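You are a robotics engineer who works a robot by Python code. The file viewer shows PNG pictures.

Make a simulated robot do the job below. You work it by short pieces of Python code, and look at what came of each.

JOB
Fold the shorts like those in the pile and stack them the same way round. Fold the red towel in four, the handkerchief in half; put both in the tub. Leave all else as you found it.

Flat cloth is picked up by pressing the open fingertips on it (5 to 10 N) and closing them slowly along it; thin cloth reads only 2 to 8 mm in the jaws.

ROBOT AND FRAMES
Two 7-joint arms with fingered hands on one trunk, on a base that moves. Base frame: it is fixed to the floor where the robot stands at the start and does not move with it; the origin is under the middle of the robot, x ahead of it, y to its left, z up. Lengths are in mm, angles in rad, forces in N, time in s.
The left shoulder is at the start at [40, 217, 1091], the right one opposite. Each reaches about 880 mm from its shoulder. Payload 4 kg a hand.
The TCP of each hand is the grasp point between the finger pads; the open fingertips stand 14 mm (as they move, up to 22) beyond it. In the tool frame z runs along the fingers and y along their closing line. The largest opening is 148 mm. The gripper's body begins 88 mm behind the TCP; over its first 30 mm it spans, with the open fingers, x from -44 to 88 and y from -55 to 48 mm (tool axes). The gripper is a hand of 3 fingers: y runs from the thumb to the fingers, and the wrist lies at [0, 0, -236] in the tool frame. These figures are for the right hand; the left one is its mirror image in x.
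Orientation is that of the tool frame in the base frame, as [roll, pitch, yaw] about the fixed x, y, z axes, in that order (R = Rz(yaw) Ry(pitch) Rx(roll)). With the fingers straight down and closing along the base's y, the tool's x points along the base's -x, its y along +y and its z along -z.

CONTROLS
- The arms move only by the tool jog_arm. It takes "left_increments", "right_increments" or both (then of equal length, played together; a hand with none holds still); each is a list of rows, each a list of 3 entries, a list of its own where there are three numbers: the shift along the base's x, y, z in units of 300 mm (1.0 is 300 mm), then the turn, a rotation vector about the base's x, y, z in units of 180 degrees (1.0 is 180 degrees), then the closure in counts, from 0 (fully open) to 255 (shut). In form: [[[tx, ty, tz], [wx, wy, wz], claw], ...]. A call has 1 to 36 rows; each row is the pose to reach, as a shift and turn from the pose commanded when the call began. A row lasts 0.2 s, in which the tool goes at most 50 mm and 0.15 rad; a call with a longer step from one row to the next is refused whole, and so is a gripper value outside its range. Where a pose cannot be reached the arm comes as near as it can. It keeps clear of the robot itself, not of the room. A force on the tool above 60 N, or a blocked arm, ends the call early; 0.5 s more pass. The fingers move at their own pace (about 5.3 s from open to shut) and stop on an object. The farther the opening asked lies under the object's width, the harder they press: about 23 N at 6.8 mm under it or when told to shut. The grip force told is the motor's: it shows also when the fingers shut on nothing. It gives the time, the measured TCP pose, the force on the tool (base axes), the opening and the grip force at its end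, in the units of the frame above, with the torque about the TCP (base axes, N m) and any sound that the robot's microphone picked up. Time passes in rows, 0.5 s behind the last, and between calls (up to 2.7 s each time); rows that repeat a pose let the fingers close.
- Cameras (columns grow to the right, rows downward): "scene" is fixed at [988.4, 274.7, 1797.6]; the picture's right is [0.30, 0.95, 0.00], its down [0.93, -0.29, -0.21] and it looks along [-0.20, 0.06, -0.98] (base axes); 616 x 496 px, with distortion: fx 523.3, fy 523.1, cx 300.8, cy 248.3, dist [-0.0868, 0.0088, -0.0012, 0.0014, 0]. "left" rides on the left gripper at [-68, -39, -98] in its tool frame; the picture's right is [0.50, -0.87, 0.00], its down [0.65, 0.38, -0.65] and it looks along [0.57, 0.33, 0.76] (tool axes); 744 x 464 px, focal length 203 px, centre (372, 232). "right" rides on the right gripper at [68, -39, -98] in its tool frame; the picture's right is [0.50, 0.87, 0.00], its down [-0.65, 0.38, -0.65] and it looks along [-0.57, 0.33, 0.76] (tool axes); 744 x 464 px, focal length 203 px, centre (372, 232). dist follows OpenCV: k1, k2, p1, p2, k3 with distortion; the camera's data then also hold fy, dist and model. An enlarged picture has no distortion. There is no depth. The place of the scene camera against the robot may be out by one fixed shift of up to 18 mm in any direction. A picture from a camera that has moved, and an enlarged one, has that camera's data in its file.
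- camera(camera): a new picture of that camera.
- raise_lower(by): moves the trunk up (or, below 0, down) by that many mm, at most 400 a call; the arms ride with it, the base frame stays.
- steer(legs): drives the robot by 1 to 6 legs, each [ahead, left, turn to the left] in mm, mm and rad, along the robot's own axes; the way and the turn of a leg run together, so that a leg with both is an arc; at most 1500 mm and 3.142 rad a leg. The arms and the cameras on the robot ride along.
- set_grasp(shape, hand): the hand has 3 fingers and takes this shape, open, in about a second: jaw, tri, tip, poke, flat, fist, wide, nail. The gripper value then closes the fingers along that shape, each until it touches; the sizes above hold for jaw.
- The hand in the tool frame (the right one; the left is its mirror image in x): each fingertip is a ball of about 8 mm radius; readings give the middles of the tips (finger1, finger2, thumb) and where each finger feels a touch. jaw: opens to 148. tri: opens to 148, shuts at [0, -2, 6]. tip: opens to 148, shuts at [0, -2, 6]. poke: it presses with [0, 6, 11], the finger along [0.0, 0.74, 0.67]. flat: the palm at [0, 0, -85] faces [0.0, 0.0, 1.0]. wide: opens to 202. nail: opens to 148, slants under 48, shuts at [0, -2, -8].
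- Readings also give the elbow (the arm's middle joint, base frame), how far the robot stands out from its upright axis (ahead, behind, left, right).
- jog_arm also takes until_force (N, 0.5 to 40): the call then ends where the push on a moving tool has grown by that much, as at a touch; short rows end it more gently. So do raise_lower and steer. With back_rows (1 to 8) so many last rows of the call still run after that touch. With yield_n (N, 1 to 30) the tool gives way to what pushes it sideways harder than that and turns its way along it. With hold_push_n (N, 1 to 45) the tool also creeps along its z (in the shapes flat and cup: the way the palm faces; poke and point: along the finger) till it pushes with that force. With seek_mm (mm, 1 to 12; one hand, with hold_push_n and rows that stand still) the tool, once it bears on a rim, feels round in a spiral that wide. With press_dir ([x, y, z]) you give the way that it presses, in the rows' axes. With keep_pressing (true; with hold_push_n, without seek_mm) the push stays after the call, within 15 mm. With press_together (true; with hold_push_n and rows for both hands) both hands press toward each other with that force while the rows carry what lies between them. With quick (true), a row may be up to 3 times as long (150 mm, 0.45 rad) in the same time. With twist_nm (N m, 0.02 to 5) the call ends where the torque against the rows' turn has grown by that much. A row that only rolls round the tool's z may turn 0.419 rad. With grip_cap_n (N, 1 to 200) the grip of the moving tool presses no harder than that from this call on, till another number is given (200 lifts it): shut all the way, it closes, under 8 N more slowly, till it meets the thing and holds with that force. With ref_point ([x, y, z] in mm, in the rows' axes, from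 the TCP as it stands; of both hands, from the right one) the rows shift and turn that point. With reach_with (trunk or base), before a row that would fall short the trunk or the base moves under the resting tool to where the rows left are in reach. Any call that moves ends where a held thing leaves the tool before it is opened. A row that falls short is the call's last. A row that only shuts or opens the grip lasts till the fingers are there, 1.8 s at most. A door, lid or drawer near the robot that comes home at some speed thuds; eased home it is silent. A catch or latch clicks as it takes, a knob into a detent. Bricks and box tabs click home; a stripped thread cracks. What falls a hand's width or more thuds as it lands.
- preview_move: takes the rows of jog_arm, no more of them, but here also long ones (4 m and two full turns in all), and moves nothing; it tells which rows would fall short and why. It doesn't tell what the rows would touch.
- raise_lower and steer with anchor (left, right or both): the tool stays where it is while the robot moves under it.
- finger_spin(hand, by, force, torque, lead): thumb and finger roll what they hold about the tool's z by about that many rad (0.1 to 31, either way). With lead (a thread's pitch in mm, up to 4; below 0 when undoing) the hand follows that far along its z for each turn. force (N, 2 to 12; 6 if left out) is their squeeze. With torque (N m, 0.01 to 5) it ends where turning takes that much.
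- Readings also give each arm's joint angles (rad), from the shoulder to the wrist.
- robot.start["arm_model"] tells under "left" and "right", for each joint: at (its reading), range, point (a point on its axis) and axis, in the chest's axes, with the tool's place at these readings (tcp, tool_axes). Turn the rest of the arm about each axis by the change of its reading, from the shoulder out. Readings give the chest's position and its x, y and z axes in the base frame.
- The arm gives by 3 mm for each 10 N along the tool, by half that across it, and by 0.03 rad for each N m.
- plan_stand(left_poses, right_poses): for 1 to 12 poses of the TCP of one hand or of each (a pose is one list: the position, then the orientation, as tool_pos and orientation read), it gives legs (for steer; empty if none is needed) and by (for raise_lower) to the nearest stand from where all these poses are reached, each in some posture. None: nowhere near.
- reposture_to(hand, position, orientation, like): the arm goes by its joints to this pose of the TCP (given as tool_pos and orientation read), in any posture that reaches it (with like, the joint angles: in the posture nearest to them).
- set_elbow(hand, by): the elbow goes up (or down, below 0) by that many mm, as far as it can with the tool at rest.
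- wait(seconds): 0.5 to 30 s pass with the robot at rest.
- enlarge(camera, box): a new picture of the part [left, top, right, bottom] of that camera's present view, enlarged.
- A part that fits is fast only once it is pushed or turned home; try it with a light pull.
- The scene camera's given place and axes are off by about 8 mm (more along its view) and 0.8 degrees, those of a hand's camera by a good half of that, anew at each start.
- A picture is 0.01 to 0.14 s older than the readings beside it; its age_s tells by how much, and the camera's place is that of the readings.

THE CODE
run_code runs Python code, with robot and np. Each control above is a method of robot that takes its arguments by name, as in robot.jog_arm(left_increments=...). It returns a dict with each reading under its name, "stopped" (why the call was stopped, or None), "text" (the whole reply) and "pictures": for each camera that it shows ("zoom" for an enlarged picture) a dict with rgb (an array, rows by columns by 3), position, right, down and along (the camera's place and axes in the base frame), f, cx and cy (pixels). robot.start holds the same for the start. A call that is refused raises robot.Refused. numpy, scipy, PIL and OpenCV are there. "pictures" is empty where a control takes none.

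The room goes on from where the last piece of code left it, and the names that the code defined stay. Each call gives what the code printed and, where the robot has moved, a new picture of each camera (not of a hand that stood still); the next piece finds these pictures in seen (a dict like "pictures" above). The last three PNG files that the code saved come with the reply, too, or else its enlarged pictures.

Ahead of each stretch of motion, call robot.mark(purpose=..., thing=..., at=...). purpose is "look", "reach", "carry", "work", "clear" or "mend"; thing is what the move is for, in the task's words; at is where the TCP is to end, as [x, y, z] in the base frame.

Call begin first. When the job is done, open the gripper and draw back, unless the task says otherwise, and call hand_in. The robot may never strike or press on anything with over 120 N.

Request:
begin()

```text
The code runs in /workdir/runs/start0.
t: 0.0
left_tool_pos: [399.6, 213.4, 919.2]
left_orientation: [-3.14, 0.002, -3.14]
left_force: [0.0, 0.0, 0.0]
left_wrist_torque: [0.0, 0.0, 0.0]
left_grip_width: 147.9
left_grasp_force: 0.0
left_shape: jaw
left_fingertips: [[-70.9, 40.8, 5.3], [71.0, 40.6, 5.9], [0.0, -82.6, 5.7]]
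left_joint angles: [1.682, 0.859, -1.473, 2.175, -2.108, 2.065, -0.939]
left_elbow: [299.0, 474.0, 1123.0]
right_tool_pos: [429.7, -140.3, 1000.7]
right_orientation: [-3.142, -0.002, -3.142]
right_force: [0.0, 0.0, 0.0]
right_wrist_torque: [0.0, 0.0, 0.0]
right_grip_width: 147.9
right_grasp_force: 0.1
right_shape: jaw
right_fingertips: [[71.5, 41.0, 5.6], [-70.7, 40.2, 6.2], [-0.1, -82.5, 6.5]]
right_joint angles: [1.78, 0.602, -1.351, 1.941, -2.115, 2.286, 2.133]
right_elbow: [350.0, -399.0, 1163.0]
trunk travel left (down, up): [-261.0, 245.0]
robot x, y, heading: [-0.2, 3.0, -0.0]
stands out: [510.0, 280.0, 540.0, 470.0]
chest position: [4.8, 0.4, 1089.9]
chest axes: [[1.0, 0.0, -0.0044], [0.0, 1.0, -0.0004], [0.0044, 0.0004, 1.0]]
at 0 s; pictures: scene, right, left
```

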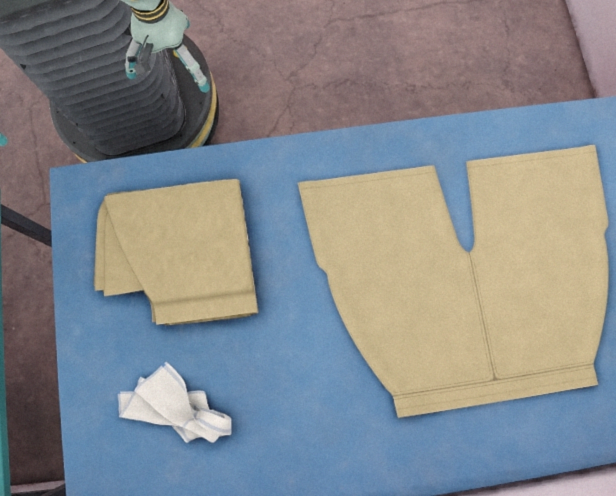

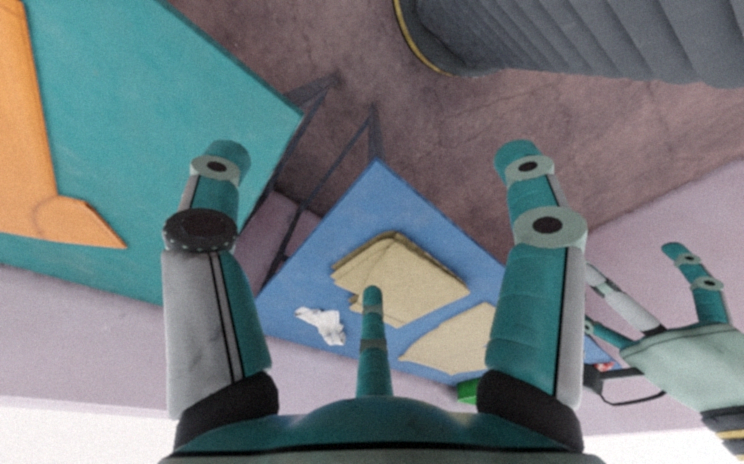

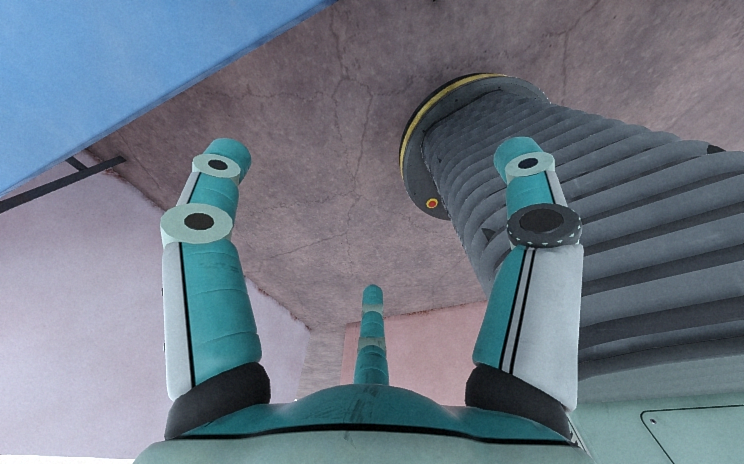

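```python
import json
print(robot.start.keys())
for k,v in robot.start.items():
    if k not in ('pictures','text'):
        print(k, v)
for k,p in robot.start['pictures'].items():
    print(k,{a:b for a,b in p.items() if a!='rgb'})
print([m for m in dir(robot) if not m.startswith('_')])
r=robot.enlarge(camera='scene',box=[70,150,290,350])
r=robot.enlarge(camera='scene',box=[90,340,260,470])
r=robot.enlarge(camera='scene',box=[280,120,616,440])
```

```text
dict_keys(['stopped', 'text', 't', 'left_tool_pos', 'left_orientation', 'left_force', 'left_wrist_torque', 'left_grip_width', 'left_grasp_force', 'left_shape', 'left_fingertips', 'left_joint angles', 'left_elbow', 'right_tool_pos', 'right_orientation', 'right_force', 'right_wrist_torque', 'right_grip_width', 'right_grasp_force', 'right_shape', 'right_fingertips', 'right_joint angles', 'right_elbow', 'trunk travel left (down, up)', 'robot x, y, heading', 'stands out', 'chest position', 'chest axes', 'pictures', 'arm_model'])
stopped None
t 0.0
left_tool_pos [399.6, 213.4, 919.2]
left_orientation [-3.14, 0.002, -3.14]
left_force [0.0, 0.0, 0.0]
left_wrist_torque [0.0, 0.0, 0.0]
left_grip_width 147.9
left_grasp_force 0.0
left_shape jaw
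left_fingertips [[-70.9, 40.8, 5.3], [71.0, 40.6, 5.9], [0.0, -82.6, 5.7]]
left_joint angles [1.682, 0.859, -1.473, 2.175, -2.108, 2.065, -0.939]
left_elbow [299.0, 474.0, 1123.0]
right_tool_pos [429.7, -140.3, 1000.7]
right_orientation [-3.142, -0.002, -3.142]
right_force [0.0, 0.0, 0.0]
right_wrist_torque [0.0, 0.0, 0.0]
right_grip_width 147.9
right_grasp_force 0.1
right_shape jaw
right_fingertips [[71.5, 41.0, 5.6], [-70.7, 40.2, 6.2], [-0.1, -82.5, 6.5]]
right_joint angles [1.78, 0.602, -1.351, 1.941, -2.115, 2.286, 2.133]
right_elbow [350.0, -399.0, 1163.0]
trunk travel left (down, up) [-261.0, 245.0]
robot x, y, heading [-0.2, 3.0, -0.0]
stands out [510.0, 280.0, 540.0, 470.0]
chest position [4.8, 0.4, 1089.9]
chest axes [[1.0, 0.0, -0.0044], [0.0, 1.0, -0.0004], [0.0044, 0.0004, 1.0]]
arm_model {'left': {'at': [1.68285, 0.85923, -1.47376, 2.17503, -2.10906, 2.06472, -0.93916], 'range': [[-1.15192, 2.96706], [-0.40143, 2.56563], [-2.56563, 2.56563], [0.03491, 2.51327], [-2.86234, 2.86234], [-2.86234, 2.86234], [-3.00197, 3.00197]], 'point': [[35.2, 146.0, 1.0], [35.2, 216.1, 1.1], [106.3, 299.1, 9.4], [294.3, 473.2, 34.4], [344.1, 395.0, 49.0], [389.2, 212.7, 69.4], [389.7, 212.7, 14.4]], 'axis': [[0.0, -1.0, -0.0004], [-0.1162, -0.0004, 0.9932], [-0.6486, -0.7573, -0.0762], [0.1885, -0.0629, -0.98], [-0.2383, 0.9652, -0.1078], [0.5055, 0.6995, 0.5052], [-0.0101, 0.0002, 1.0]], 'slides': [False, False, False, False, False, False, False], 'tcp': [391.5, 212.7, -166.3], 'tool_axes': [[-1.0, -0.0011, -0.0101], [-0.0011, 1.0, -0.0002], [0.0101, -0.0002, -1.0]]}, 'right': {'at': [1.77954, 0.60144, -1.35123, 1.94133, -2.11569, 2.28725, 2.13209], 'range': [[-1.15192, 2.96706], [-0.40143, 2.56563], [-2.56563, 2.56563], [0.03491, 2.51327], [-2.86234, 2.86234], [-2.86234, 2.86234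], [-3.00197, 3.00197]], 'point': [[35.2, -146.8, 0.9], [35.2, -217.0, 0.9], [123.6, -279.0, 20.0], [344.4, -399.5, 74.4], [387.3, -321.7, 104.6], [419.2, -141.3, 150.8], [419.6, -141.3, 95.8]], 'axis': [[0.0, -1.0, -0.0004], [0.2115, 0.0004, -0.9774], [0.8059, -0.5659, 0.1742], [-0.3268, -0.1799, 0.9278], [0.1684, 0.9549, 0.2445], [-0.4577, 0.7332, -0.5029], [0.0075, 0.001, -1.0]], 'slides': [False, False, False, False, False, False, False], 'tcp': [420.9, -141.1, -84.9], 'tool_axes': [[-1.0, -0.0008, -0.0075], [-0.0008, 1.0, 0.001], [0.0075, 0.001, -1.0]]}}
scene {'position': array([ 988.4,  274.7, 1797.6]), 'right': array([0.3006, 0.9538, 0.    ]), 'down': array([ 0.9321, -0.2937, -0.2121]), 'along': array([-0.2023,  0.0638, -0.9772]), 'f': 523.3, 'cx': 300.8, 'cy': 248.3, 'fy': 523.1, 'dist': array([-0.0868,  0.0088, -0.0012,  0.0014,  0.    ]), 'model': 'radial', 'age_s': 0.033}
right {'position': array([ 361.8, -179.4, 1098.8]), 'right': array([-0.4994,  0.8664,  0.0022]), 'down': array([0.6575, 0.3773, 0.6522]), 'along': array([ 0.5643,  0.3271, -0.758 ]), 'f': 203.3, 'cx': 372.0, 'cy': 232.0, 'age_s': 0.036}
left {'position': array([ 467.6,  172.5, 1017.1]), 'right': array([-5.004e-01, -8.659e-01,  4.000e-04]), 'down': array([-0.655 ,  0.3788,  0.6538]), 'along': array([-0.5662,  0.3269, -0.7567]), 'f': 203.3, 'cx': 372.0, 'cy': 232.0, 'age_s': 0.025}
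['Refused', 'start']
at 0 s; pictures: 002_zoom.png, 003_zoom.png, 004_zoom.png
```

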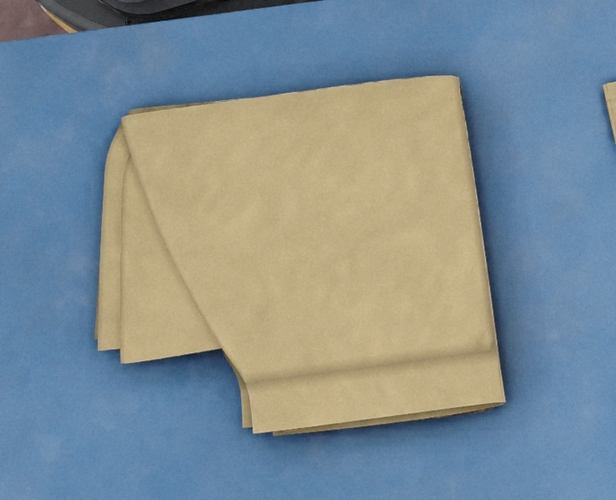

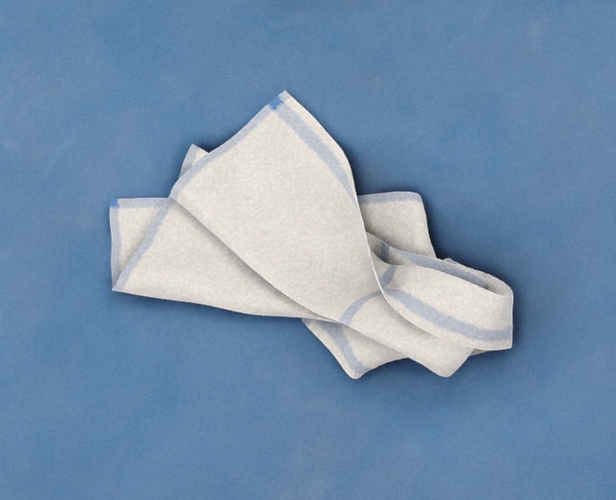

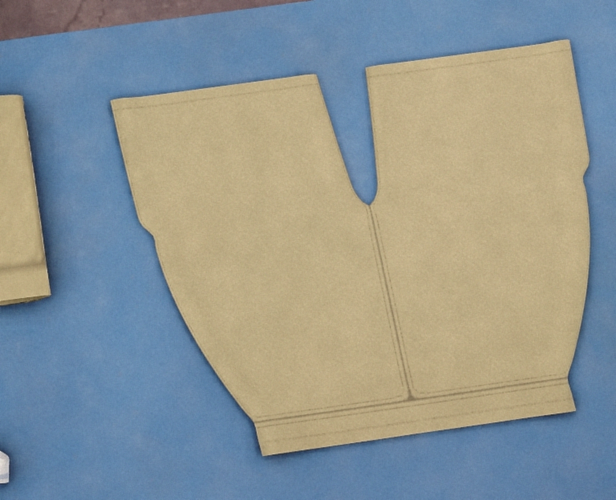

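```python
r=robot.enlarge(camera='right',box=[280,200,520,400])
r=robot.enlarge(camera='right',box=[420,300,700,440])
r=robot.enlarge(camera='right',box=[0,0,372,340])
```

```text
at 0 s; pictures: 005_zoom.png, 006_zoom.png, 007_zoom.png
```

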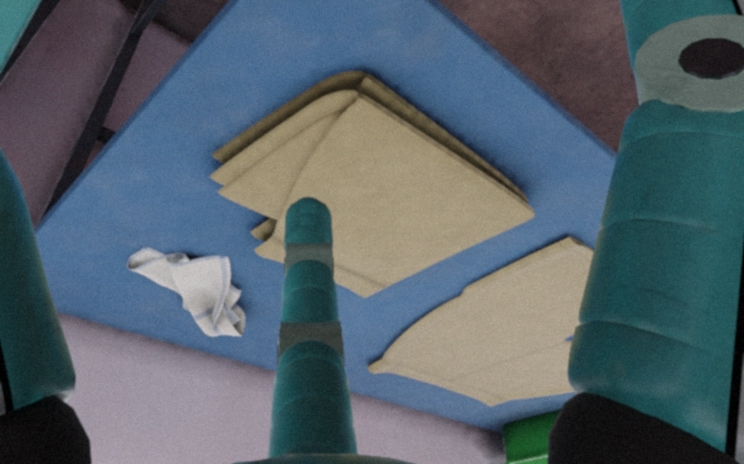

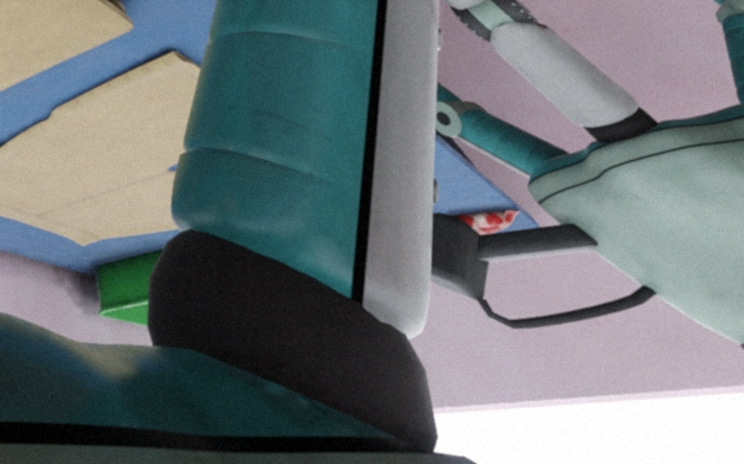

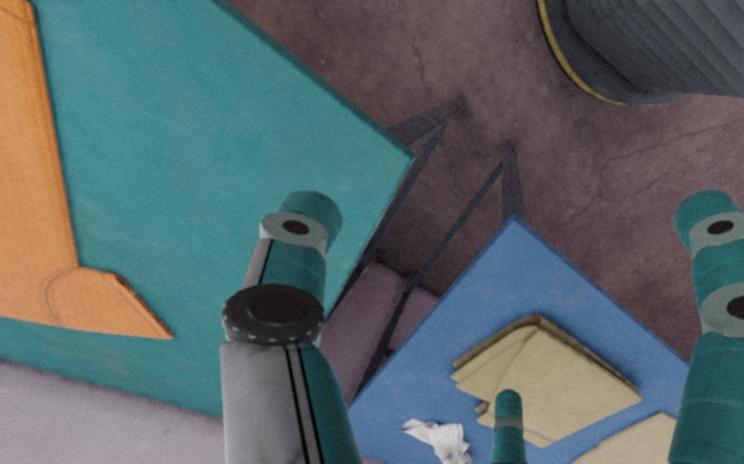

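```python
import cv2
from PIL import Image, ImageDraw
from scipy.spatial.transform import Rotation as Rot
def ray(p,u,v):
    if 'dist' in p and p.get('dist') is not None and np.any(np.array(p['dist'])!=0):
        K=np.array([[p['f'],0,p['cx']],[0,p.get('fy',p['f']),p['cy']],[0,0,1]])
        xy=cv2.undistortPoints(np.array([[[u,v]]],float),K,np.array(p['dist']))[0,0]
    else:
        xy=[(u-p['cx'])/p['f'],(v-p['cy'])/p.get('fy',p['f'])]
    d=xy[0]*np.array(p['right'])+xy[1]*np.array(p['down'])+np.array(p['along'])
    return np.array(p['position'],float),d/np.linalg.norm(d)
def onz(p,u,v,z):
    o,d=ray(p,u,v); return o+d*(z-o[2])/d[2]
def tri(*obs):
    A=np.zeros((3,3));b=np.zeros(3);rs=[]
    for p,u,v in obs:
        o,d=ray(p,u,v);M=np.eye(3)-np.outer(d,d);A+=M;b+=M@o;rs.append((o,M))
    X=np.linalg.solve(A,b)
    return X,[float(np.linalg.norm(M@(X-o))) for o,M in rs]
def proj(p,X):
    X=np.atleast_2d(np.array(X,float))-np.array(p['position'])
    c=np.stack([X@np.array(p['right']),X@np.array(p['down']),X@np.array(p['along'])],1)
    x=c[:,0]/c[:,2];y=c[:,1]/c[:,2]
    if 'dist' in p and p.get('dist') is not None:
        k1,k2,p1,p2,k3=p['dist'];r2=x*x+y*y;f=1+k1*r2+k2*r2*r2+k3*r2**3
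        x,y=x*f+2*p1*x*y+p2*(r2+2*x*x),y*f+p1*(r2+2*y*y)+2*p2*x*y
    u=p['f']*x+p['cx'];v=p.get('fy',p['f'])*y+p['cy']
    u[c[:,2]<=0]=-1e5
    return np.stack([u,v],1)
def ortho(p,z,x0,x1,y0,y1,s=1.0,grid=50,name=None):
    # top view: picture right = +y, picture down = +x
    xs=np.arange(x0,x1,1/s);ys=np.arange(y0,y1,1/s)
    X,Y=np.meshgrid(xs,ys,indexing='ij')
    uv=proj(p,np.stack([X.ravel(),Y.ravel(),np.full(X.size,z)],1)).astype(np.float32)
    im=cv2.remap(np.ascontiguousarray(p['rgb']),uv[:,0].reshape(X.shape),uv[:,1].reshape(X.shape),cv2.INTER_CUBIC)
    if grid:
        I=Image.fromarray(im);D=ImageDraw.Draw(I,'RGBA')
        for x in range(int(np.ceil(x0/grid))*grid,int(x1),grid):
            D.line([(0,(x-x0)*s),(im.shape[1],(x-x0)*s)],fill=(255,255,255,60));D.text((2,(x-x0)*s),str(x),fill=(255,255,0,255))
        for y in range(int(np.ceil(y0/grid))*grid,int(y1),grid):
            D.line([((y-y0)*s,0),((y-y0)*s,im.shape[0])],fill=(255,255,255,60));D.text(((y-y0)*s+2,2),str(y),fill=(255,255,0,255))
        im=np.array(I)
    if name: Image.fromarray(im).save(name)
    return im
np.set_printoptions(precision=1,suppress=True)
S=robot.start['pictures']['scene'];R0=robot.start['pictures']['right'];L0=robot.start['pictures']['left']
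zs1=robot.enlarge(camera='scene',box=[70,150,290,350])['pictures']['zoom']
zs3=robot.enlarge(camera='scene',box=[280,120,616,440])['pictures']['zoom']
zr=robot.enlarge(camera='right',box=[280,200,520,400])['pictures']['zoom']
print({a:b for a,b in zs1.items() if a!='rgb'})
print('table corner',tri((S,50,168),(R0,377.5,158)))
print('shorts hem corner',tri((zs3,111,100),(zr,571,236)))
print('shorts waist corner',tri((zs3,263,456),(zr,369,371)))
print('shorts waist corner2',tri((zs3,576,410),(zr,492,405)))
print('pile top corner',tri((zs1,458,76),(zr,535,214)))
print('pile top corner',tri((zs1,505,402),(zr,367,297)))
print('pile top corner',tri((zs1,122,117),(zr,357,93)))
```

```text
{'position': array([ 988.4,  274.7, 1797.6]), 'right': array([0.3, 1. , 0. ]), 'down': array([ 0.9, -0.3, -0.2]), 'along': array([-0.2,  0.1, -1. ]), 'f': 1280.6, 'cx': 610.2, 'cy': 245.3, 'age_s': 0.033}
table corner (array([ 458.3, -110.9,  786.8]), [2.0108102765149027, 2.0108102765150053])
shorts hem corner (array([653.8, 372.5, 790.7]), [6.769414066936206, 6.769414066936381])
shorts waist corner (array([1144.4,  410.4,  799.6]), [6.3564833659077165, 6.35648336590767])
shorts waist corner2 (array([1215.3,  796.5,  789.9]), [11.925519915278104, 11.925519915278255])
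pile top corner (array([619.7, 259.6, 814.7]), [6.429399587289747, 6.429399587289846])
pile top corner (array([880.4, 220.7, 809.8]), [5.3309856335238415, 5.33098563352394])
pile top corner (array([568.7,  -6.9, 813.8]), [4.223214706146463, 4.223214706146443])
at 0 s; pictures: 008_zoom.png, 009_zoom.png, 010_zoom.png
```

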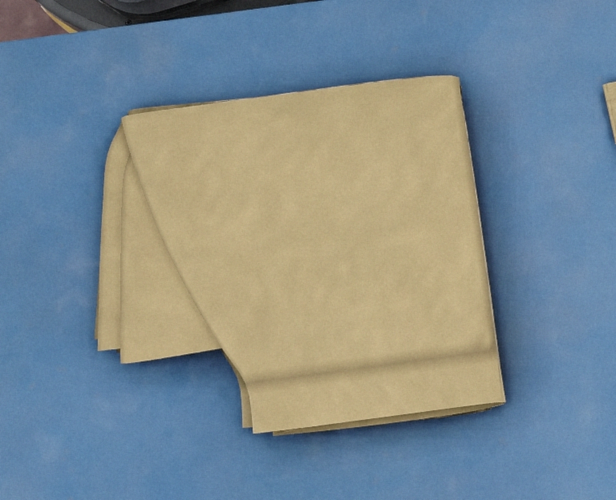

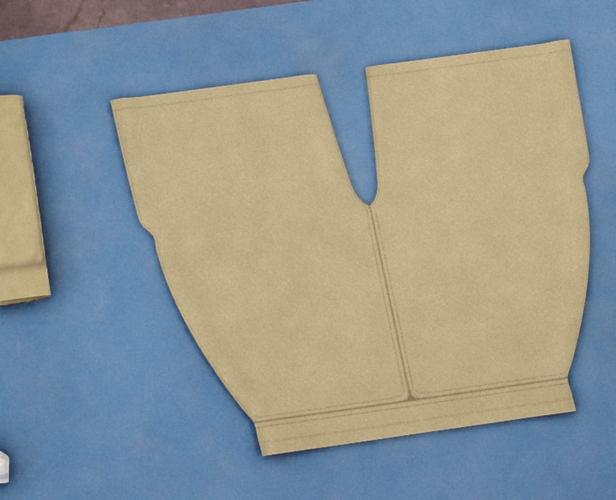

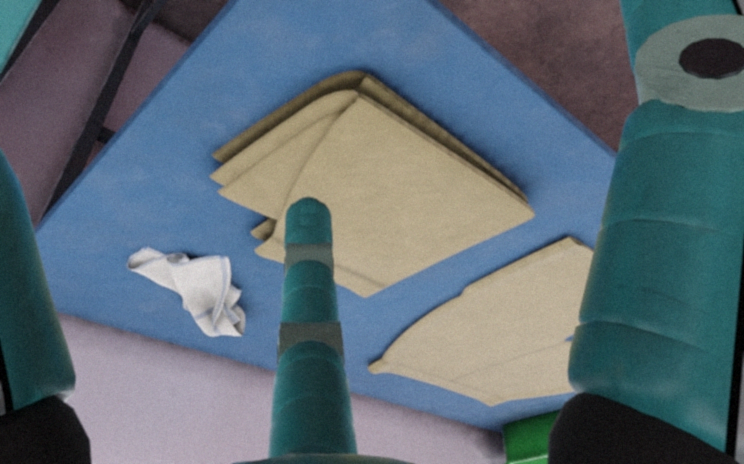

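```python
np.set_printoptions(precision=3,suppress=True)
ZT=787
ortho(S,ZT,300,1500,-300,1100,s=0.8,grid=100,name='o1.png')
ortho(R0,ZT,-200,1700,-1200,2400,s=0.35,grid=200,name='o2.png')
zr2=robot.enlarge(camera='right',box=[420,300,700,440])['pictures']['zoom']
for n,uv in dict(red=(490,222),red2=(515,213),tcorner=(537,227),tubbottom=(100,270),).items():
    print(n,onz(zr2,*uv,ZT))
ortho(L0,ZT,-200,1700,-1200,2400,s=0.35,grid=200,name='o3.png')
```

```text
red [ 772.24  1324.369  787.   ]
red2 [ 727.425 1307.549  787.   ]
tcorner [ 743.697 1430.954  787.   ]
tubbottom [1345.003  952.553  787.   ]
at 0 s; pictures: o1.png, o2.png, o3.png
```

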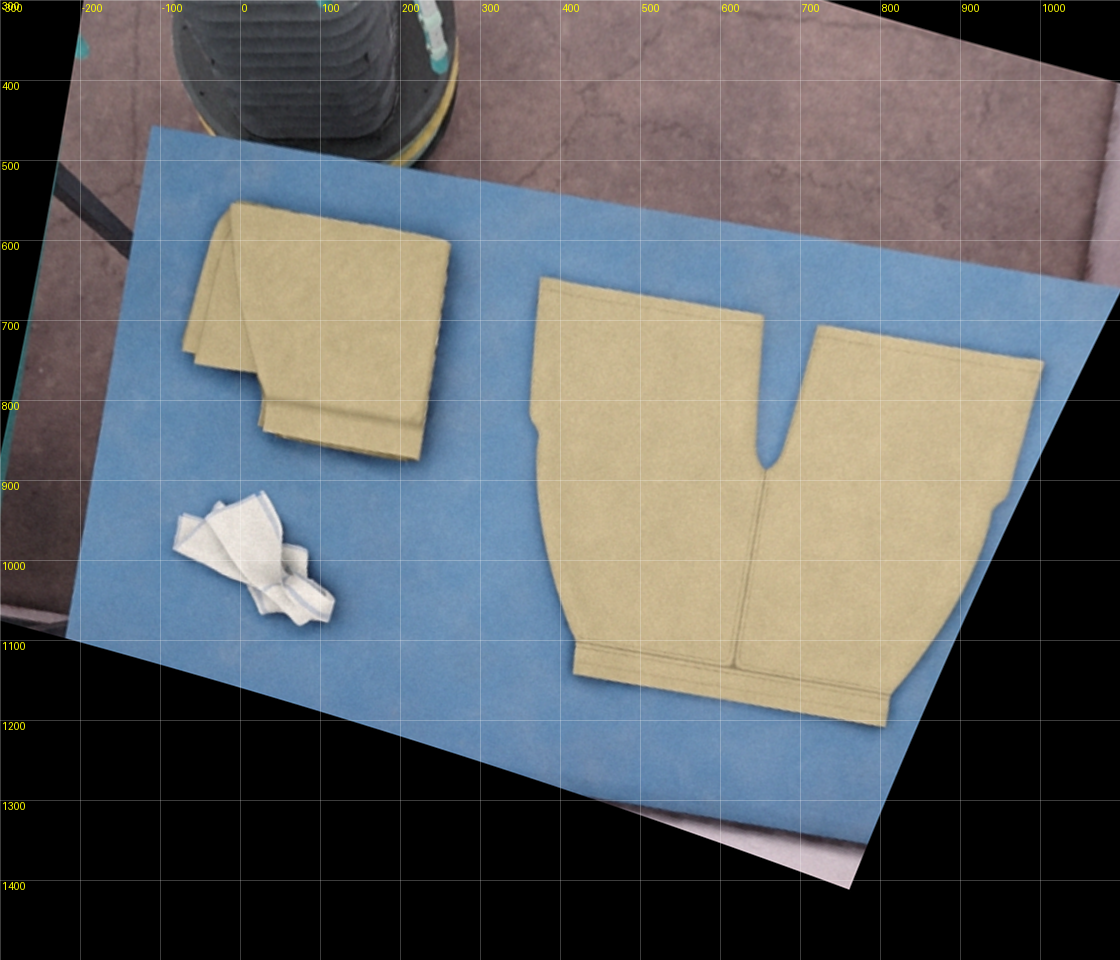

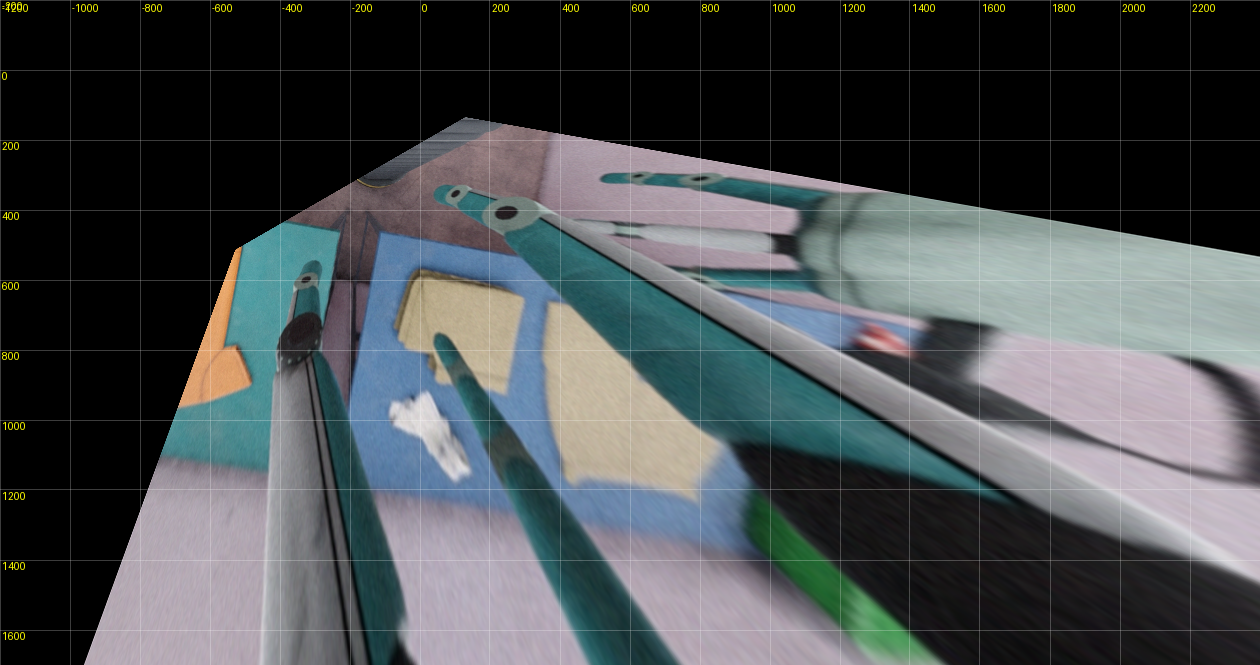

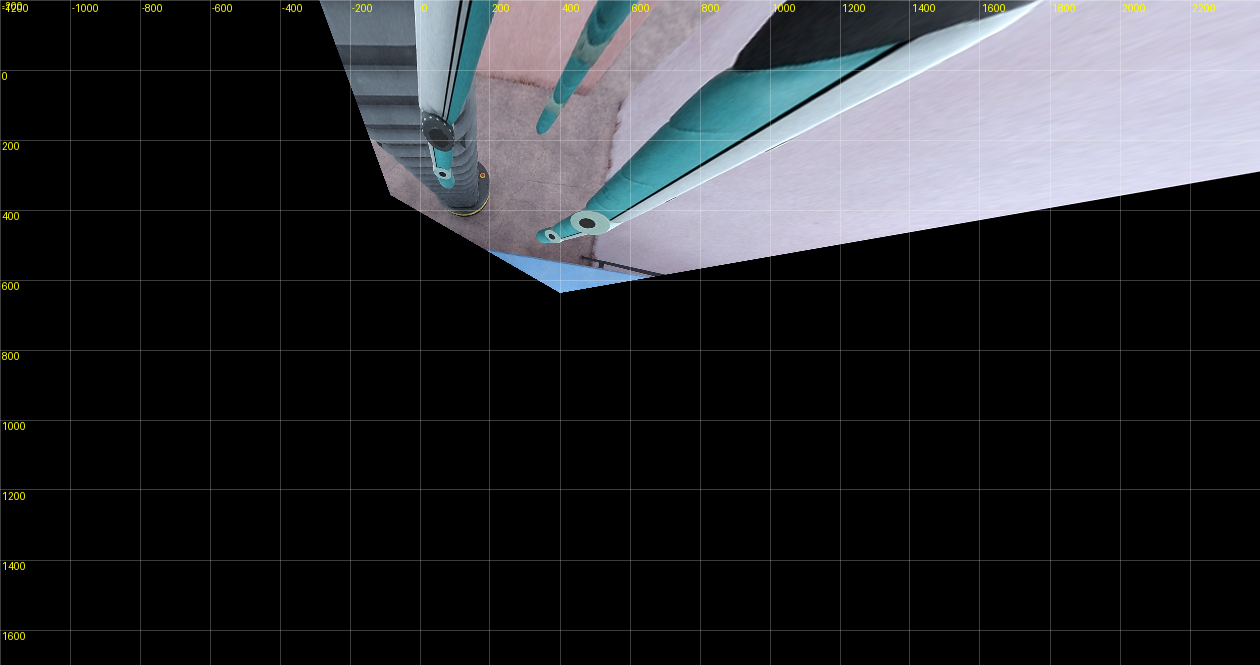

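```python
a=robot.enlarge(camera='scene',box=[0,0,260,210])['pictures']['zoom']
b=robot.enlarge(camera='left',box=[380,50,744,330])['pictures']['zoom']
c=robot.enlarge(camera='right',box=[380,0,744,160])['pictures']['zoom']
zc1,zc2,zc3=a,b,c
```

```text
at 0 s; pictures: 012_zoom.png, 013_zoom.png, 014_zoom.png
```

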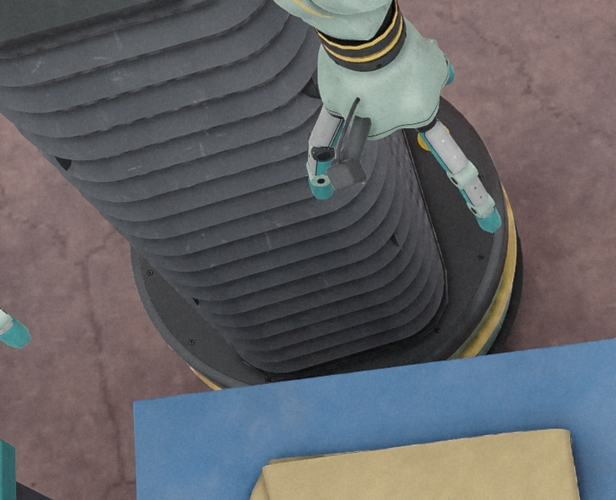

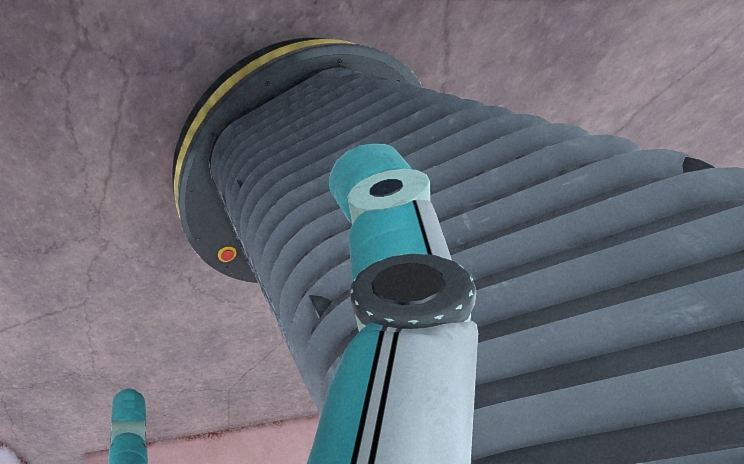

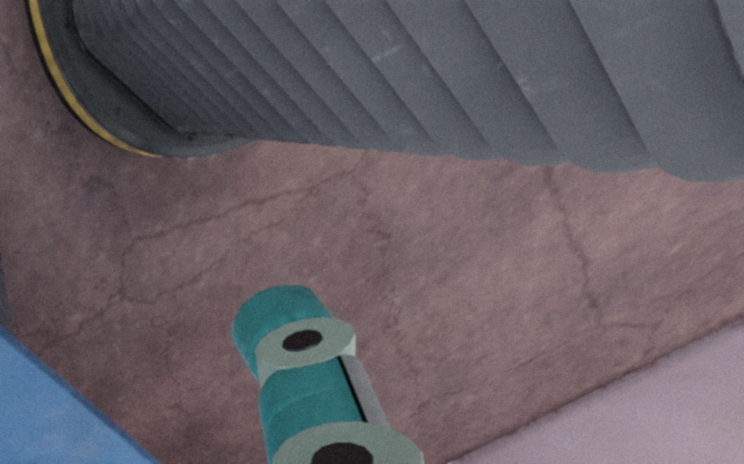

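```python
a=robot.enlarge(camera='scene',box=[85,180,190,265])['pictures']['zoom']
b=robot.enlarge(camera='scene',box=[140,255,270,345])['pictures']['zoom']
c=robot.enlarge(camera='right',box=[325,225,475,335])['pictures']['zoom']
```

```text
at 0 s; pictures: 015_zoom.png, 016_zoom.png, 017_zoom.png
```

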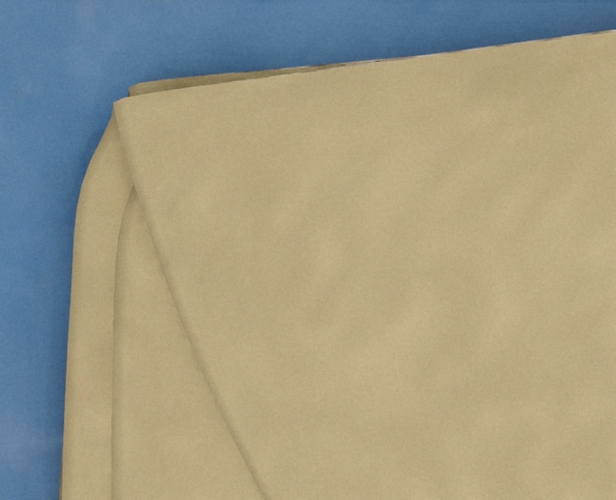

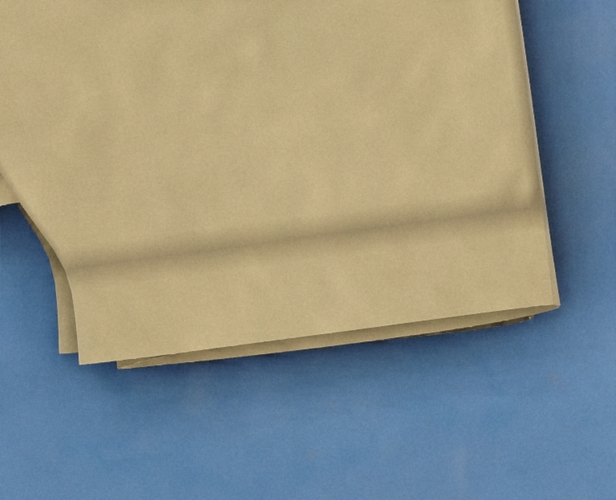

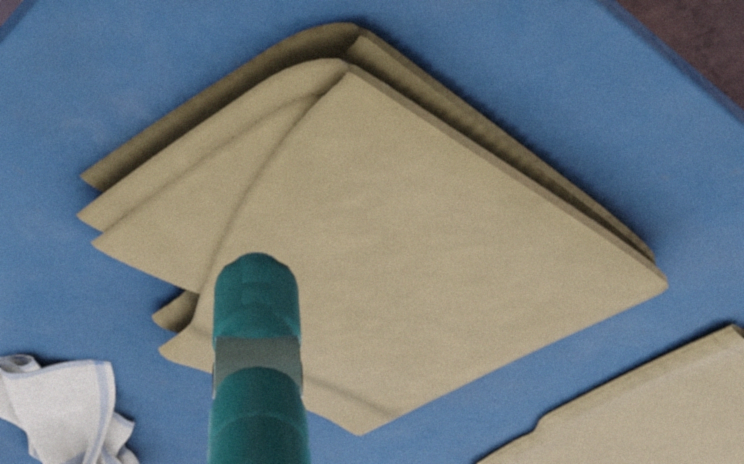

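```python
print(tri((zc1,441,141),(zc2,227,255)))
zb=tri((zc1,441,141),(zc2,227,255))[0][2]
a=ortho(zc1,zb,-400,400,-400,400,s=0.75,grid=50)
b=ortho(zc2,zb,-400,400,-400,400,s=0.75,grid=50)
Image.fromarray(np.hstack([a,b])).save('o1.png')
TH=np.radians(-9.4)
ea=np.array([np.cos(TH),np.sin(TH),0]);eb=np.array([-np.sin(TH),np.cos(TH),0]);ez=np.array([0,0,1.])
for uv in [(50,168),(200,147),(400,123),(610,96)]:
    print(onz(S,*uv,ZT))
```

```text
(array([-176.946,  194.11 ,  133.604]), [5.03841335546632, 5.038413355466247])
[ 457.197 -109.222  787.   ]
[510.854 205.57  787.   ]
[584.957 620.172 787.   ]
[ 657.266 1089.547  787.   ]
at 0 s; pictures: o1.png
```

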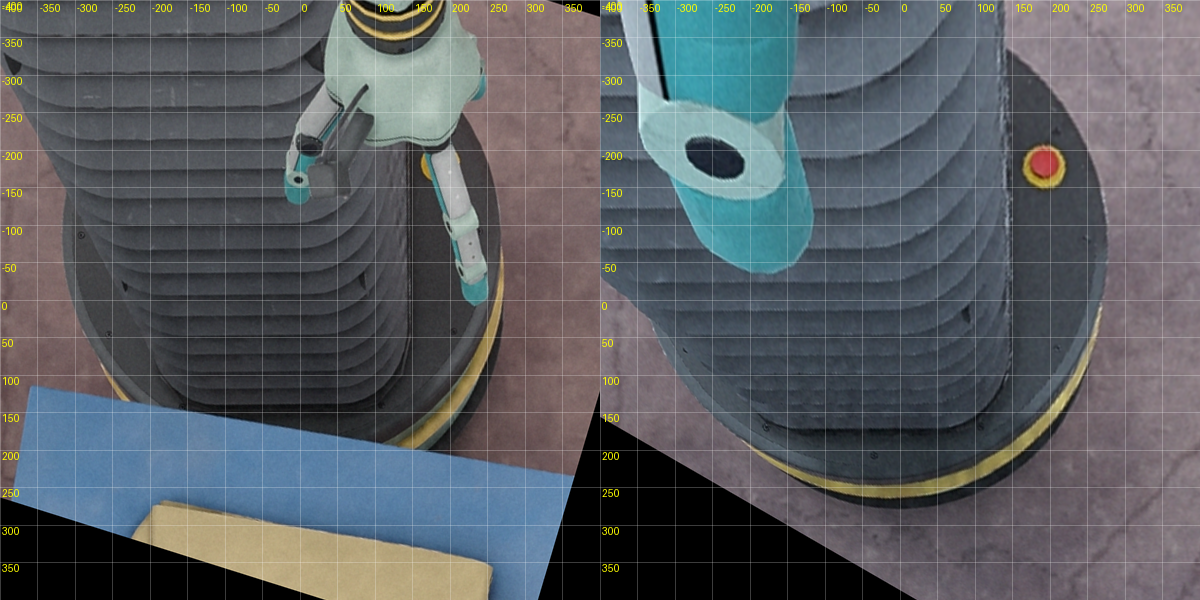

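```python
TH=np.radians(-9.55)
ea=np.array([np.cos(TH),np.sin(TH),0]);eb=np.array([-np.sin(TH),np.cos(TH),0])
O=np.array([457.5,-109.5,0])
def W(a,b,z=0): return O+a*ea+b*eb+z*ez
def T(P):
    P=np.array(P,float);return np.array([(P-O)@ea,(P-O)@eb,P[2] if len(P)>2 else 0])
def tortho(p,z,a0,a1,b0,b1,s=1.0,grid=50,name=None,marks=()):
    # table top view: right=+b, down=+a
    A,B=np.meshgrid(np.arange(a0,a1,1/s),np.arange(b0,b1,1/s),indexing='ij')
    P=O+A.reshape(-1,1)*ea+B.reshape(-1,1)*eb+z*ez
    uv=proj(p,P).astype(np.float32)
    im=cv2.remap(np.ascontiguousarray(p['rgb']),uv[:,0].reshape(A.shape),uv[:,1].reshape(A.shape),cv2.INTER_CUBIC)
    I=Image.fromarray(im);D=ImageDraw.Draw(I,'RGBA')
    if grid:
        for x in range(int(np.ceil(a0/grid))*grid,int(a1),grid):
            D.line([(0,(x-a0)*s),(im.shape[1],(x-a0)*s)],fill=(255,255,255,55));D.text((2,(x-a0)*s),str(x),fill=(255,255,0,255))
        for y in range(int(np.ceil(b0/grid))*grid,int(b1),grid):
            D.line([((y-b0)*s,0),((y-b0)*s,im.shape[0])],fill=(255,255,255,55));D.text(((y-b0)*s+2,2),str(y),fill=(255,255,0,255))
    for m in marks:
        x=(m[1]-b0)*s;y=(m[0]-a0)*s;D.ellipse([x-3,y-3,x+3,y+3],outline=(255,0,0,255))
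    im=np.array(I)
    if name: I.save(name)
    return im
for n,uv in dict(hemRo=(111,100),hemRi=(316,74),hemLi=(367,67),hemLo=(570,40),wR=(263,456),wL=(576,410),crotch=(370,205),wc=(411,399),nR=(142,226),nL=(590,163)).items():
    print(n,T(onz(zs3,*uv,ZT+2)))
for n,uv,z in [('foldL',(458,76),815),('foldR',(122,117),815),('waistL',(505,402),810),('waistR',(253,433),810),('hem1',(121,363),808),('hem2',(98,350),804)]:
    print(n,T(onz(zs1,*uv,z)))
AM=robot.start['arm_model']
def fk(side,q,pts=False):
    m=AM[side];R=np.eye(3);t=np.zeros(3);P=[];Ax=[]
    for i in range(7):
        ax=np.array(m['axis'][i],float);ax/=np.linalg.norm(ax);p=np.array(m['point'][i],float)
        P.append(R@p+t);Ax.append(R@ax)
        Ri=Rot.from_rotvec(ax*(q[i]-m['at'][i])).as_matrix()
        t=R@(p-Ri@p)+t;R=R@Ri
    X=R@np.array(m['tcp'])+t;Rt=R@np.array(m['tool_axes']).T
    return (X,Rt,np.array(P),np.array(Ax)) if pts else (X,Rt)
def ik(side,X,Rt,q0=None,it=100):
    m=AM[side];q=np.array(m['at'] if q0 is None else q0,float);lo,hi=np.array(m['range']).T
    for k in range(it):
        x,r,P,Ax=fk(side,q,True)
        e=np.r_[X-x,200*Rot.from_matrix(Rt@r.T).as_rotvec()]
        if np.linalg.norm(e)<0.3:break
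        J=np.vstack([np.cross(Ax,x-P).T,200*Ax.T])
        dq=J.T@np.linalg.solve(J@J.T+400*np.eye(6),e)
        dq*=min(1,0.3/np.abs(dq).max());q=np.clip(q+dq,lo+.03,hi-.03)
    return q,np.linalg.norm(e)
RD=np.diag([-1.,1,-1])
def Rz(a): return Rot.from_rotvec([0,0,a]).as_matrix()
def Rof(o): return Rot.from_euler('xyz',o).as_matrix()
def eul(R): return Rot.from_matrix(R).as_euler('xyz')
for s in ['left','right']:
    for q4 in [0.035,0.2,0.3,0.5]:
        q=np.array(AM[s]['at']);q[3]=q4;x,r,P,Ax=fk(s,q,True);print(s,q4,np.linalg.norm(P[5]-P[1]))
print(robot.preview_move(left_increments=[[[0.5,0,0],[0,0,0],0],[[0.9,0,0],[0,0,0],0],[[1.0,0,0],[0,0,0],0]])['text'])
```

```text
hemRo [106.585 511.086 789.   ]
hemRi [108.264 792.79  789.   ]
hemLi [107.929 863.684 789.   ]
hemLo [ 107.821 1148.387  789.   ]
wR [587.943 632.879 789.   ]
wL [ 587.905 1027.822  789.   ]
crotch [297.257 828.011 789.   ]
wc [546.59  827.626 789.   ]
nR [283.597 527.438 789.   ]
nL [ 281.733 1129.232  789.   ]
foldL [ 92.845 393.954 815.   ]
foldR [ 90.036 122.913 815.   ]
waistL [358.402 399.489 810.   ]
waistR [355.232 205.727 810.   ]
hem1 [287.128 108.113 808.   ]
hem2 [273.758  89.479 804.   ]
left 0.035 644.0703452644894
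left 0.2 645.9673739544921
left 0.3 645.017043481245
left 0.5 638.3749123082667
right 0.035 644.043416957476
right 0.2 645.9422430491247
right 0.3 644.9930394012506
right 0.5 638.3532321155119
left hand would fall short: row 3 (row 3: the arm is stretched; short by 15.0 mm and 0.0 rad; no clear posture reaches the last pose from here; it does with the base 100.0 mm ahead and 0.0 to the left; it does with the tool turned by [0.0, -0.262, 0.0] rad about the base axes; with reach_with the robot looks for a place from which the rows are in reach)
left fingertips at the last pose, as now bent (base frame): [[769.0, 254.0, 915.0], [627.0, 254.0, 914.0], [699.0, 131.0, 915.0]]
at 0 s; pictures: scene
```

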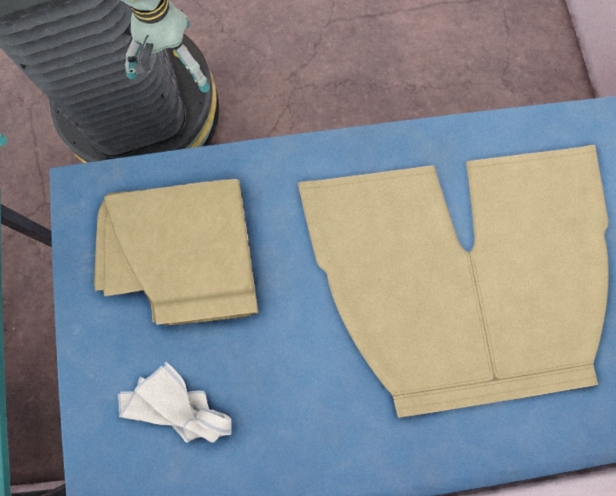

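```python
st=dict(robot.start)
def stand_T(a,b,phi):
    P=W(a,b);return P,TH+np.radians(phi)
def to_now(P,R,stand):
    # express a pose, meant for a future stand, at the robot's present stand
    B,h=stand;x,y,h0=st['robot x, y, heading']
    M=Rz(h0-h);return M@(P-B)+np.array([x,y,0]),M@R
def row(side,P,R,c=0):
    P0=np.array(st[side+'_tool_pos']);R0_=Rof(st[side+'_orientation'])
    return [list((P-P0)/300),list(Rot.from_matrix(R@R0_.T).as_rotvec()/np.pi),c]
def Rh(psi,tilt=0,tdir=0):
    # psi: direction of tool y, deg from +b (ccw); fingers lean by tilt deg toward direction tdir (deg from +a, ccw)
    R=Rz(TH+np.radians(psi))@RD
    if tilt:
        d=Rz(np.radians(tdir))@ea
        R=Rot.from_rotvec(np.cross(-ez,d)*np.radians(tilt)).as_matrix()@R
    return R
def pv(stand,L=None,Rr=None):
    kw={}
    if L: kw['left_increments']=[row('left',*to_now(P,R,stand)) for P,R in L]
    if Rr: kw['right_increments']=[row('right',*to_now(P,R,stand)) for P,R in Rr]
    t=robot.preview_move(**kw)['text']
    return '\n'.join(l for l in t.split('\n') if 'fingertips at' not in l)
for phi,a0,b0 in [(60,-240,880),(60,-240,960),(55,-243,900)]:
    s=stand_T(a0,b0,phi)
    print(phi,b0,pv(s,[(W(130,1125,900),Rh(0)),(W(130,1125,805),Rh(0))],[(W(560,1005,900),Rh(0)),(W(560,1005,805),Rh(0))]))
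for phi,a0,b0 in [(60,-240,550),(60,-240,480),(60,-240,420),(45,-248,550),(45,-248,480)]:
    s=stand_T(a0,b0,phi)
    print(phi,b0,pv(s,[(W(130,735,900),Rh(0)),(W(130,535,805),Rh(0))],[(W(560,755,900),Rh(0,25,20)),(W(560,655,805),Rh(0,25,20))]))
```

```text
60 880 every row is in reach
60 960 every row is in reach
55 900 every row is in reach
60 550 left hand would fall short: row 2 (row 2: joint 2 at its end (1 is at the shoulder); short by 200.0 mm and 0.0 rad; no clear posture reaches the last pose from here; it does with the base -141.0 mm ahead and -141.0 to the left; with reach_with the robot looks for a place from which the rows are in reach)
60 480 left hand would fall short: row 2 (row 2: joint 2 at its end (1 is at the shoulder); short by 123.0 mm and 0.017 rad; no clear posture reaches the last pose from here; it does with the base 0.0 mm ahead and -100.0 to the left; it does with the tool turned by [-0.506, 0.14, 0.0] rad about the base axes; with reach_with the robot looks for a place from which the rows are in reach)
60 420 left hand would fall short: row 2 (row 2: joint 2 at its end (1 is at the shoulder); short by 56.0 mm and 0.017 rad; no clear posture reaches the last pose from here; it does with the base 0.0 mm ahead and -100.0 to the left; it does with the tool turned by [-0.454, -0.262, 0.0] rad about the base axes; with reach_with the robot looks for a place from which the rows are in reach)
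45 550 left hand would fall short: row 2 (row 2: joint 2 at its end (1 is at the shoulder); short by 71.0 mm and 0.0 rad; no clear posture reaches the last pose from here; it does with the base 0.0 mm ahead and -100.0 to the left; it does with the tool turned by [-0.524, 0.0, 0.0] rad about the base axes; with reach_with the robot looks for a place from which the rows are in reach)
45 480 every row is in reach
at 0 s; pictures: scene
```

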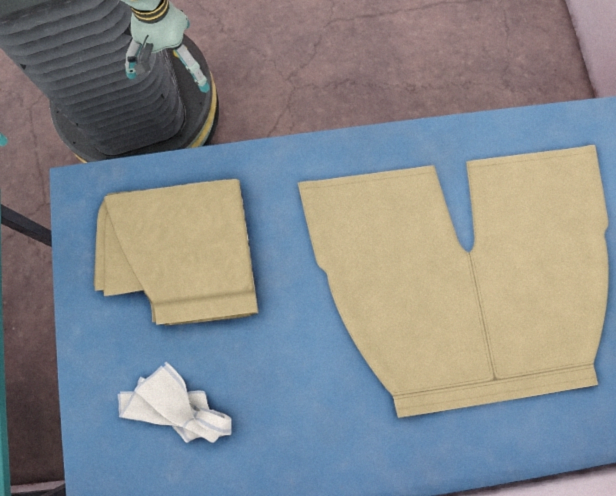

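```python
def upd(r,show=True):
    for k,v in r.items():
        if k not in('pictures','text'): st[k]=v
    if show: rep(r)
    return r
def rep(r=None):
    x,y,h=st['robot x, y, heading'];t=T([x,y,0])
    print('t',st['t'],'stopped',st.get('stopped'),'| base a,b,phi',np.round([t[0],t[1],np.degrees(h-TH)],1),'chest z',st['chest position'][2])
    for s in('left','right'):
        print(' ',s,'T',np.round(T(st[s+'_tool_pos']),1),'F',st[s+'_force'],'w',st[s+'_grip_width'],'g',st[s+'_grasp_force'],'q',np.round(st[s+'_joint angles'],2))
    if r is not None:
        known=tuple(k+':' for k in robot.start.keys())
        for l in r['text'].split('\n'):
            if not l.startswith(known): print('  >',l)
def leg_to(a,b,phi=None,frm=None):
    x,y,h=frm if frm is not None else st['robot x, y, heading']
    d=Rz(-h)@(W(a,b)-np.array([x,y,0]));th=0 if phi is None else TH+np.radians(phi)-h
    if abs(th)>1e-4: d=Rz(-th/2)@d*(th/2)/np.sin(th/2)
    return [float(d[0]),float(d[1]),float(th)]
o,d=ray(zc1,60,30);print('column box lower edge',o+d*(185-o[0])/d[0])
print('wall',T(onz(S,565,2,0)),T(onz(S,593,92,0)))
lg=leg_to(-470,400,55);print(lg)
robot.mark(purpose='reach',thing='shorts',at=list(W(562,1005,805)))
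r=upd(robot.steer(legs=[lg]))
print(r['text'])
```

```text
column box lower edge [185.    -47.825 930.318]
wall [-798.882 1733.785    0.   ] [-385.952 1733.522    0.   ]
[200.12556707510544, 316.8320314689335, 0.7932521450314227]
t 3.0 stopped None | base a,b,phi [-473.6  409.2   56.2] chest z 1089.9
  left T [-429.8  856.2  918.8] F [-0.4, 0.0, -0.4] w 147.9 g 0.1 q [ 1.68  0.86 -1.48  2.17 -2.11  2.06 -0.94]
  right T [-119.7  682.7 1000.3] F [0.5, 0.1, 0.0] w 147.9 g 0.1 q [ 1.78  0.6  -1.35  1.94 -2.12  2.29  2.13]
t: 3.0
left_tool_pos: [175.7, 806.1, 918.8]
left_orientation: [-3.14, 0.0, -2.332]
left_force: [-0.4, 0.0, -0.4]
left_wrist_torque: [0.0, -0.06, 0.01]
left_grip_width: 147.9
left_grasp_force: 0.1
left_shape: jaw
left_fingertips: [[-70.9, 40.8, 5.3], [71.0, 40.6, 5.9], [0.0, -82.6, 5.7]]
left_joint angles: [1.682, 0.859, -1.475, 2.173, -2.108, 2.065, -0.941]
left_elbow: [-82.0, 912.0, 1123.0]
right_tool_pos: [452.7, 583.6, 1000.3]
right_orientation: [-3.14, -0.003, -2.332]
right_force: [0.5, 0.1, 0.0]
right_wrist_torque: [0.0, 0.08, 0.02]
right_grip_width: 147.9
right_grasp_force: 0.1
right_shape: jaw
right_fingertips: [[71.5, 41.0, 5.6], [-70.7, 40.2, 6.2], [-0.1, -82.5, 6.5]]
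right_joint angles: [1.78, 0.602, -1.353, 1.941, -2.115, 2.288, 2.131]
right_elbow: [585.0, 347.0, 1163.0]
trunk travel left (down, up): [-261.0, 245.0]
robot x, y, heading: [58.4, 372.6, 0.814]
stands out: [510.0, 280.0, 540.0, 470.0]
chest position: [57.5, 373.2, 1089.9]
chest axes: [[0.6898, 0.724, -0.0047], [-0.724, 0.6898, -0.001], [0.0025, 0.0041, 1.0]]
at 3 s; pictures: scene, right, left
```

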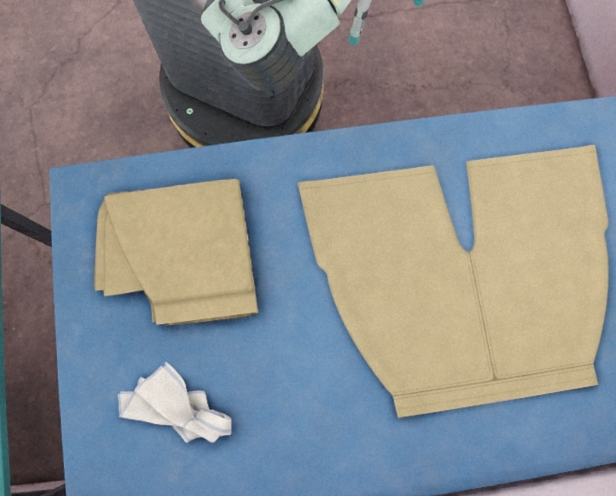

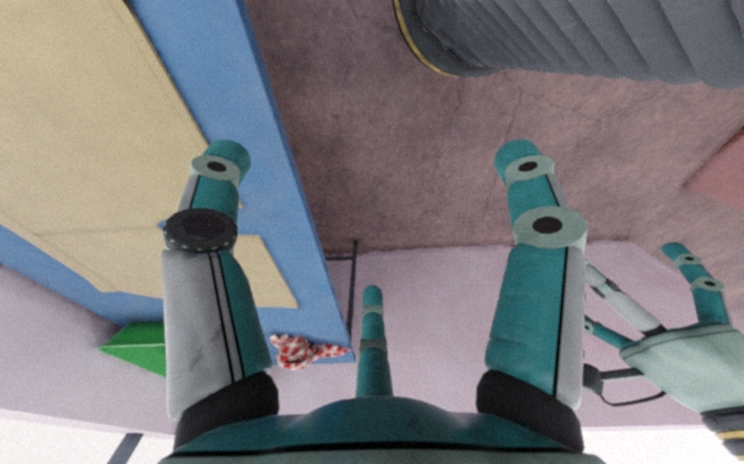

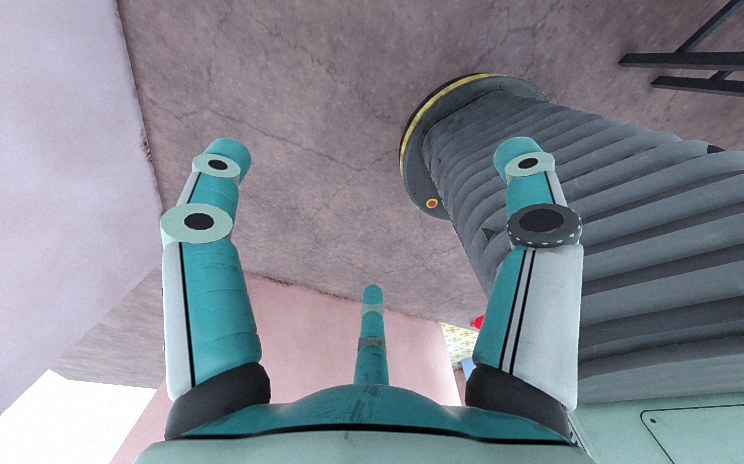

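```python
zr_a=robot.enlarge(camera='right',box=[240,300,364,380])['pictures']['zoom']
zr_b=robot.enlarge(camera='right',box=[70,290,200,390])['pictures']['zoom']
zl_a=robot.enlarge(camera='left',box=[410,300,534,380])['pictures']['zoom']
R1=seen['right'];L1=seen['left'];S1=seen['scene']
```

```text
at 3 s; pictures: 031_zoom.png, 032_zoom.png, 033_zoom.png
```

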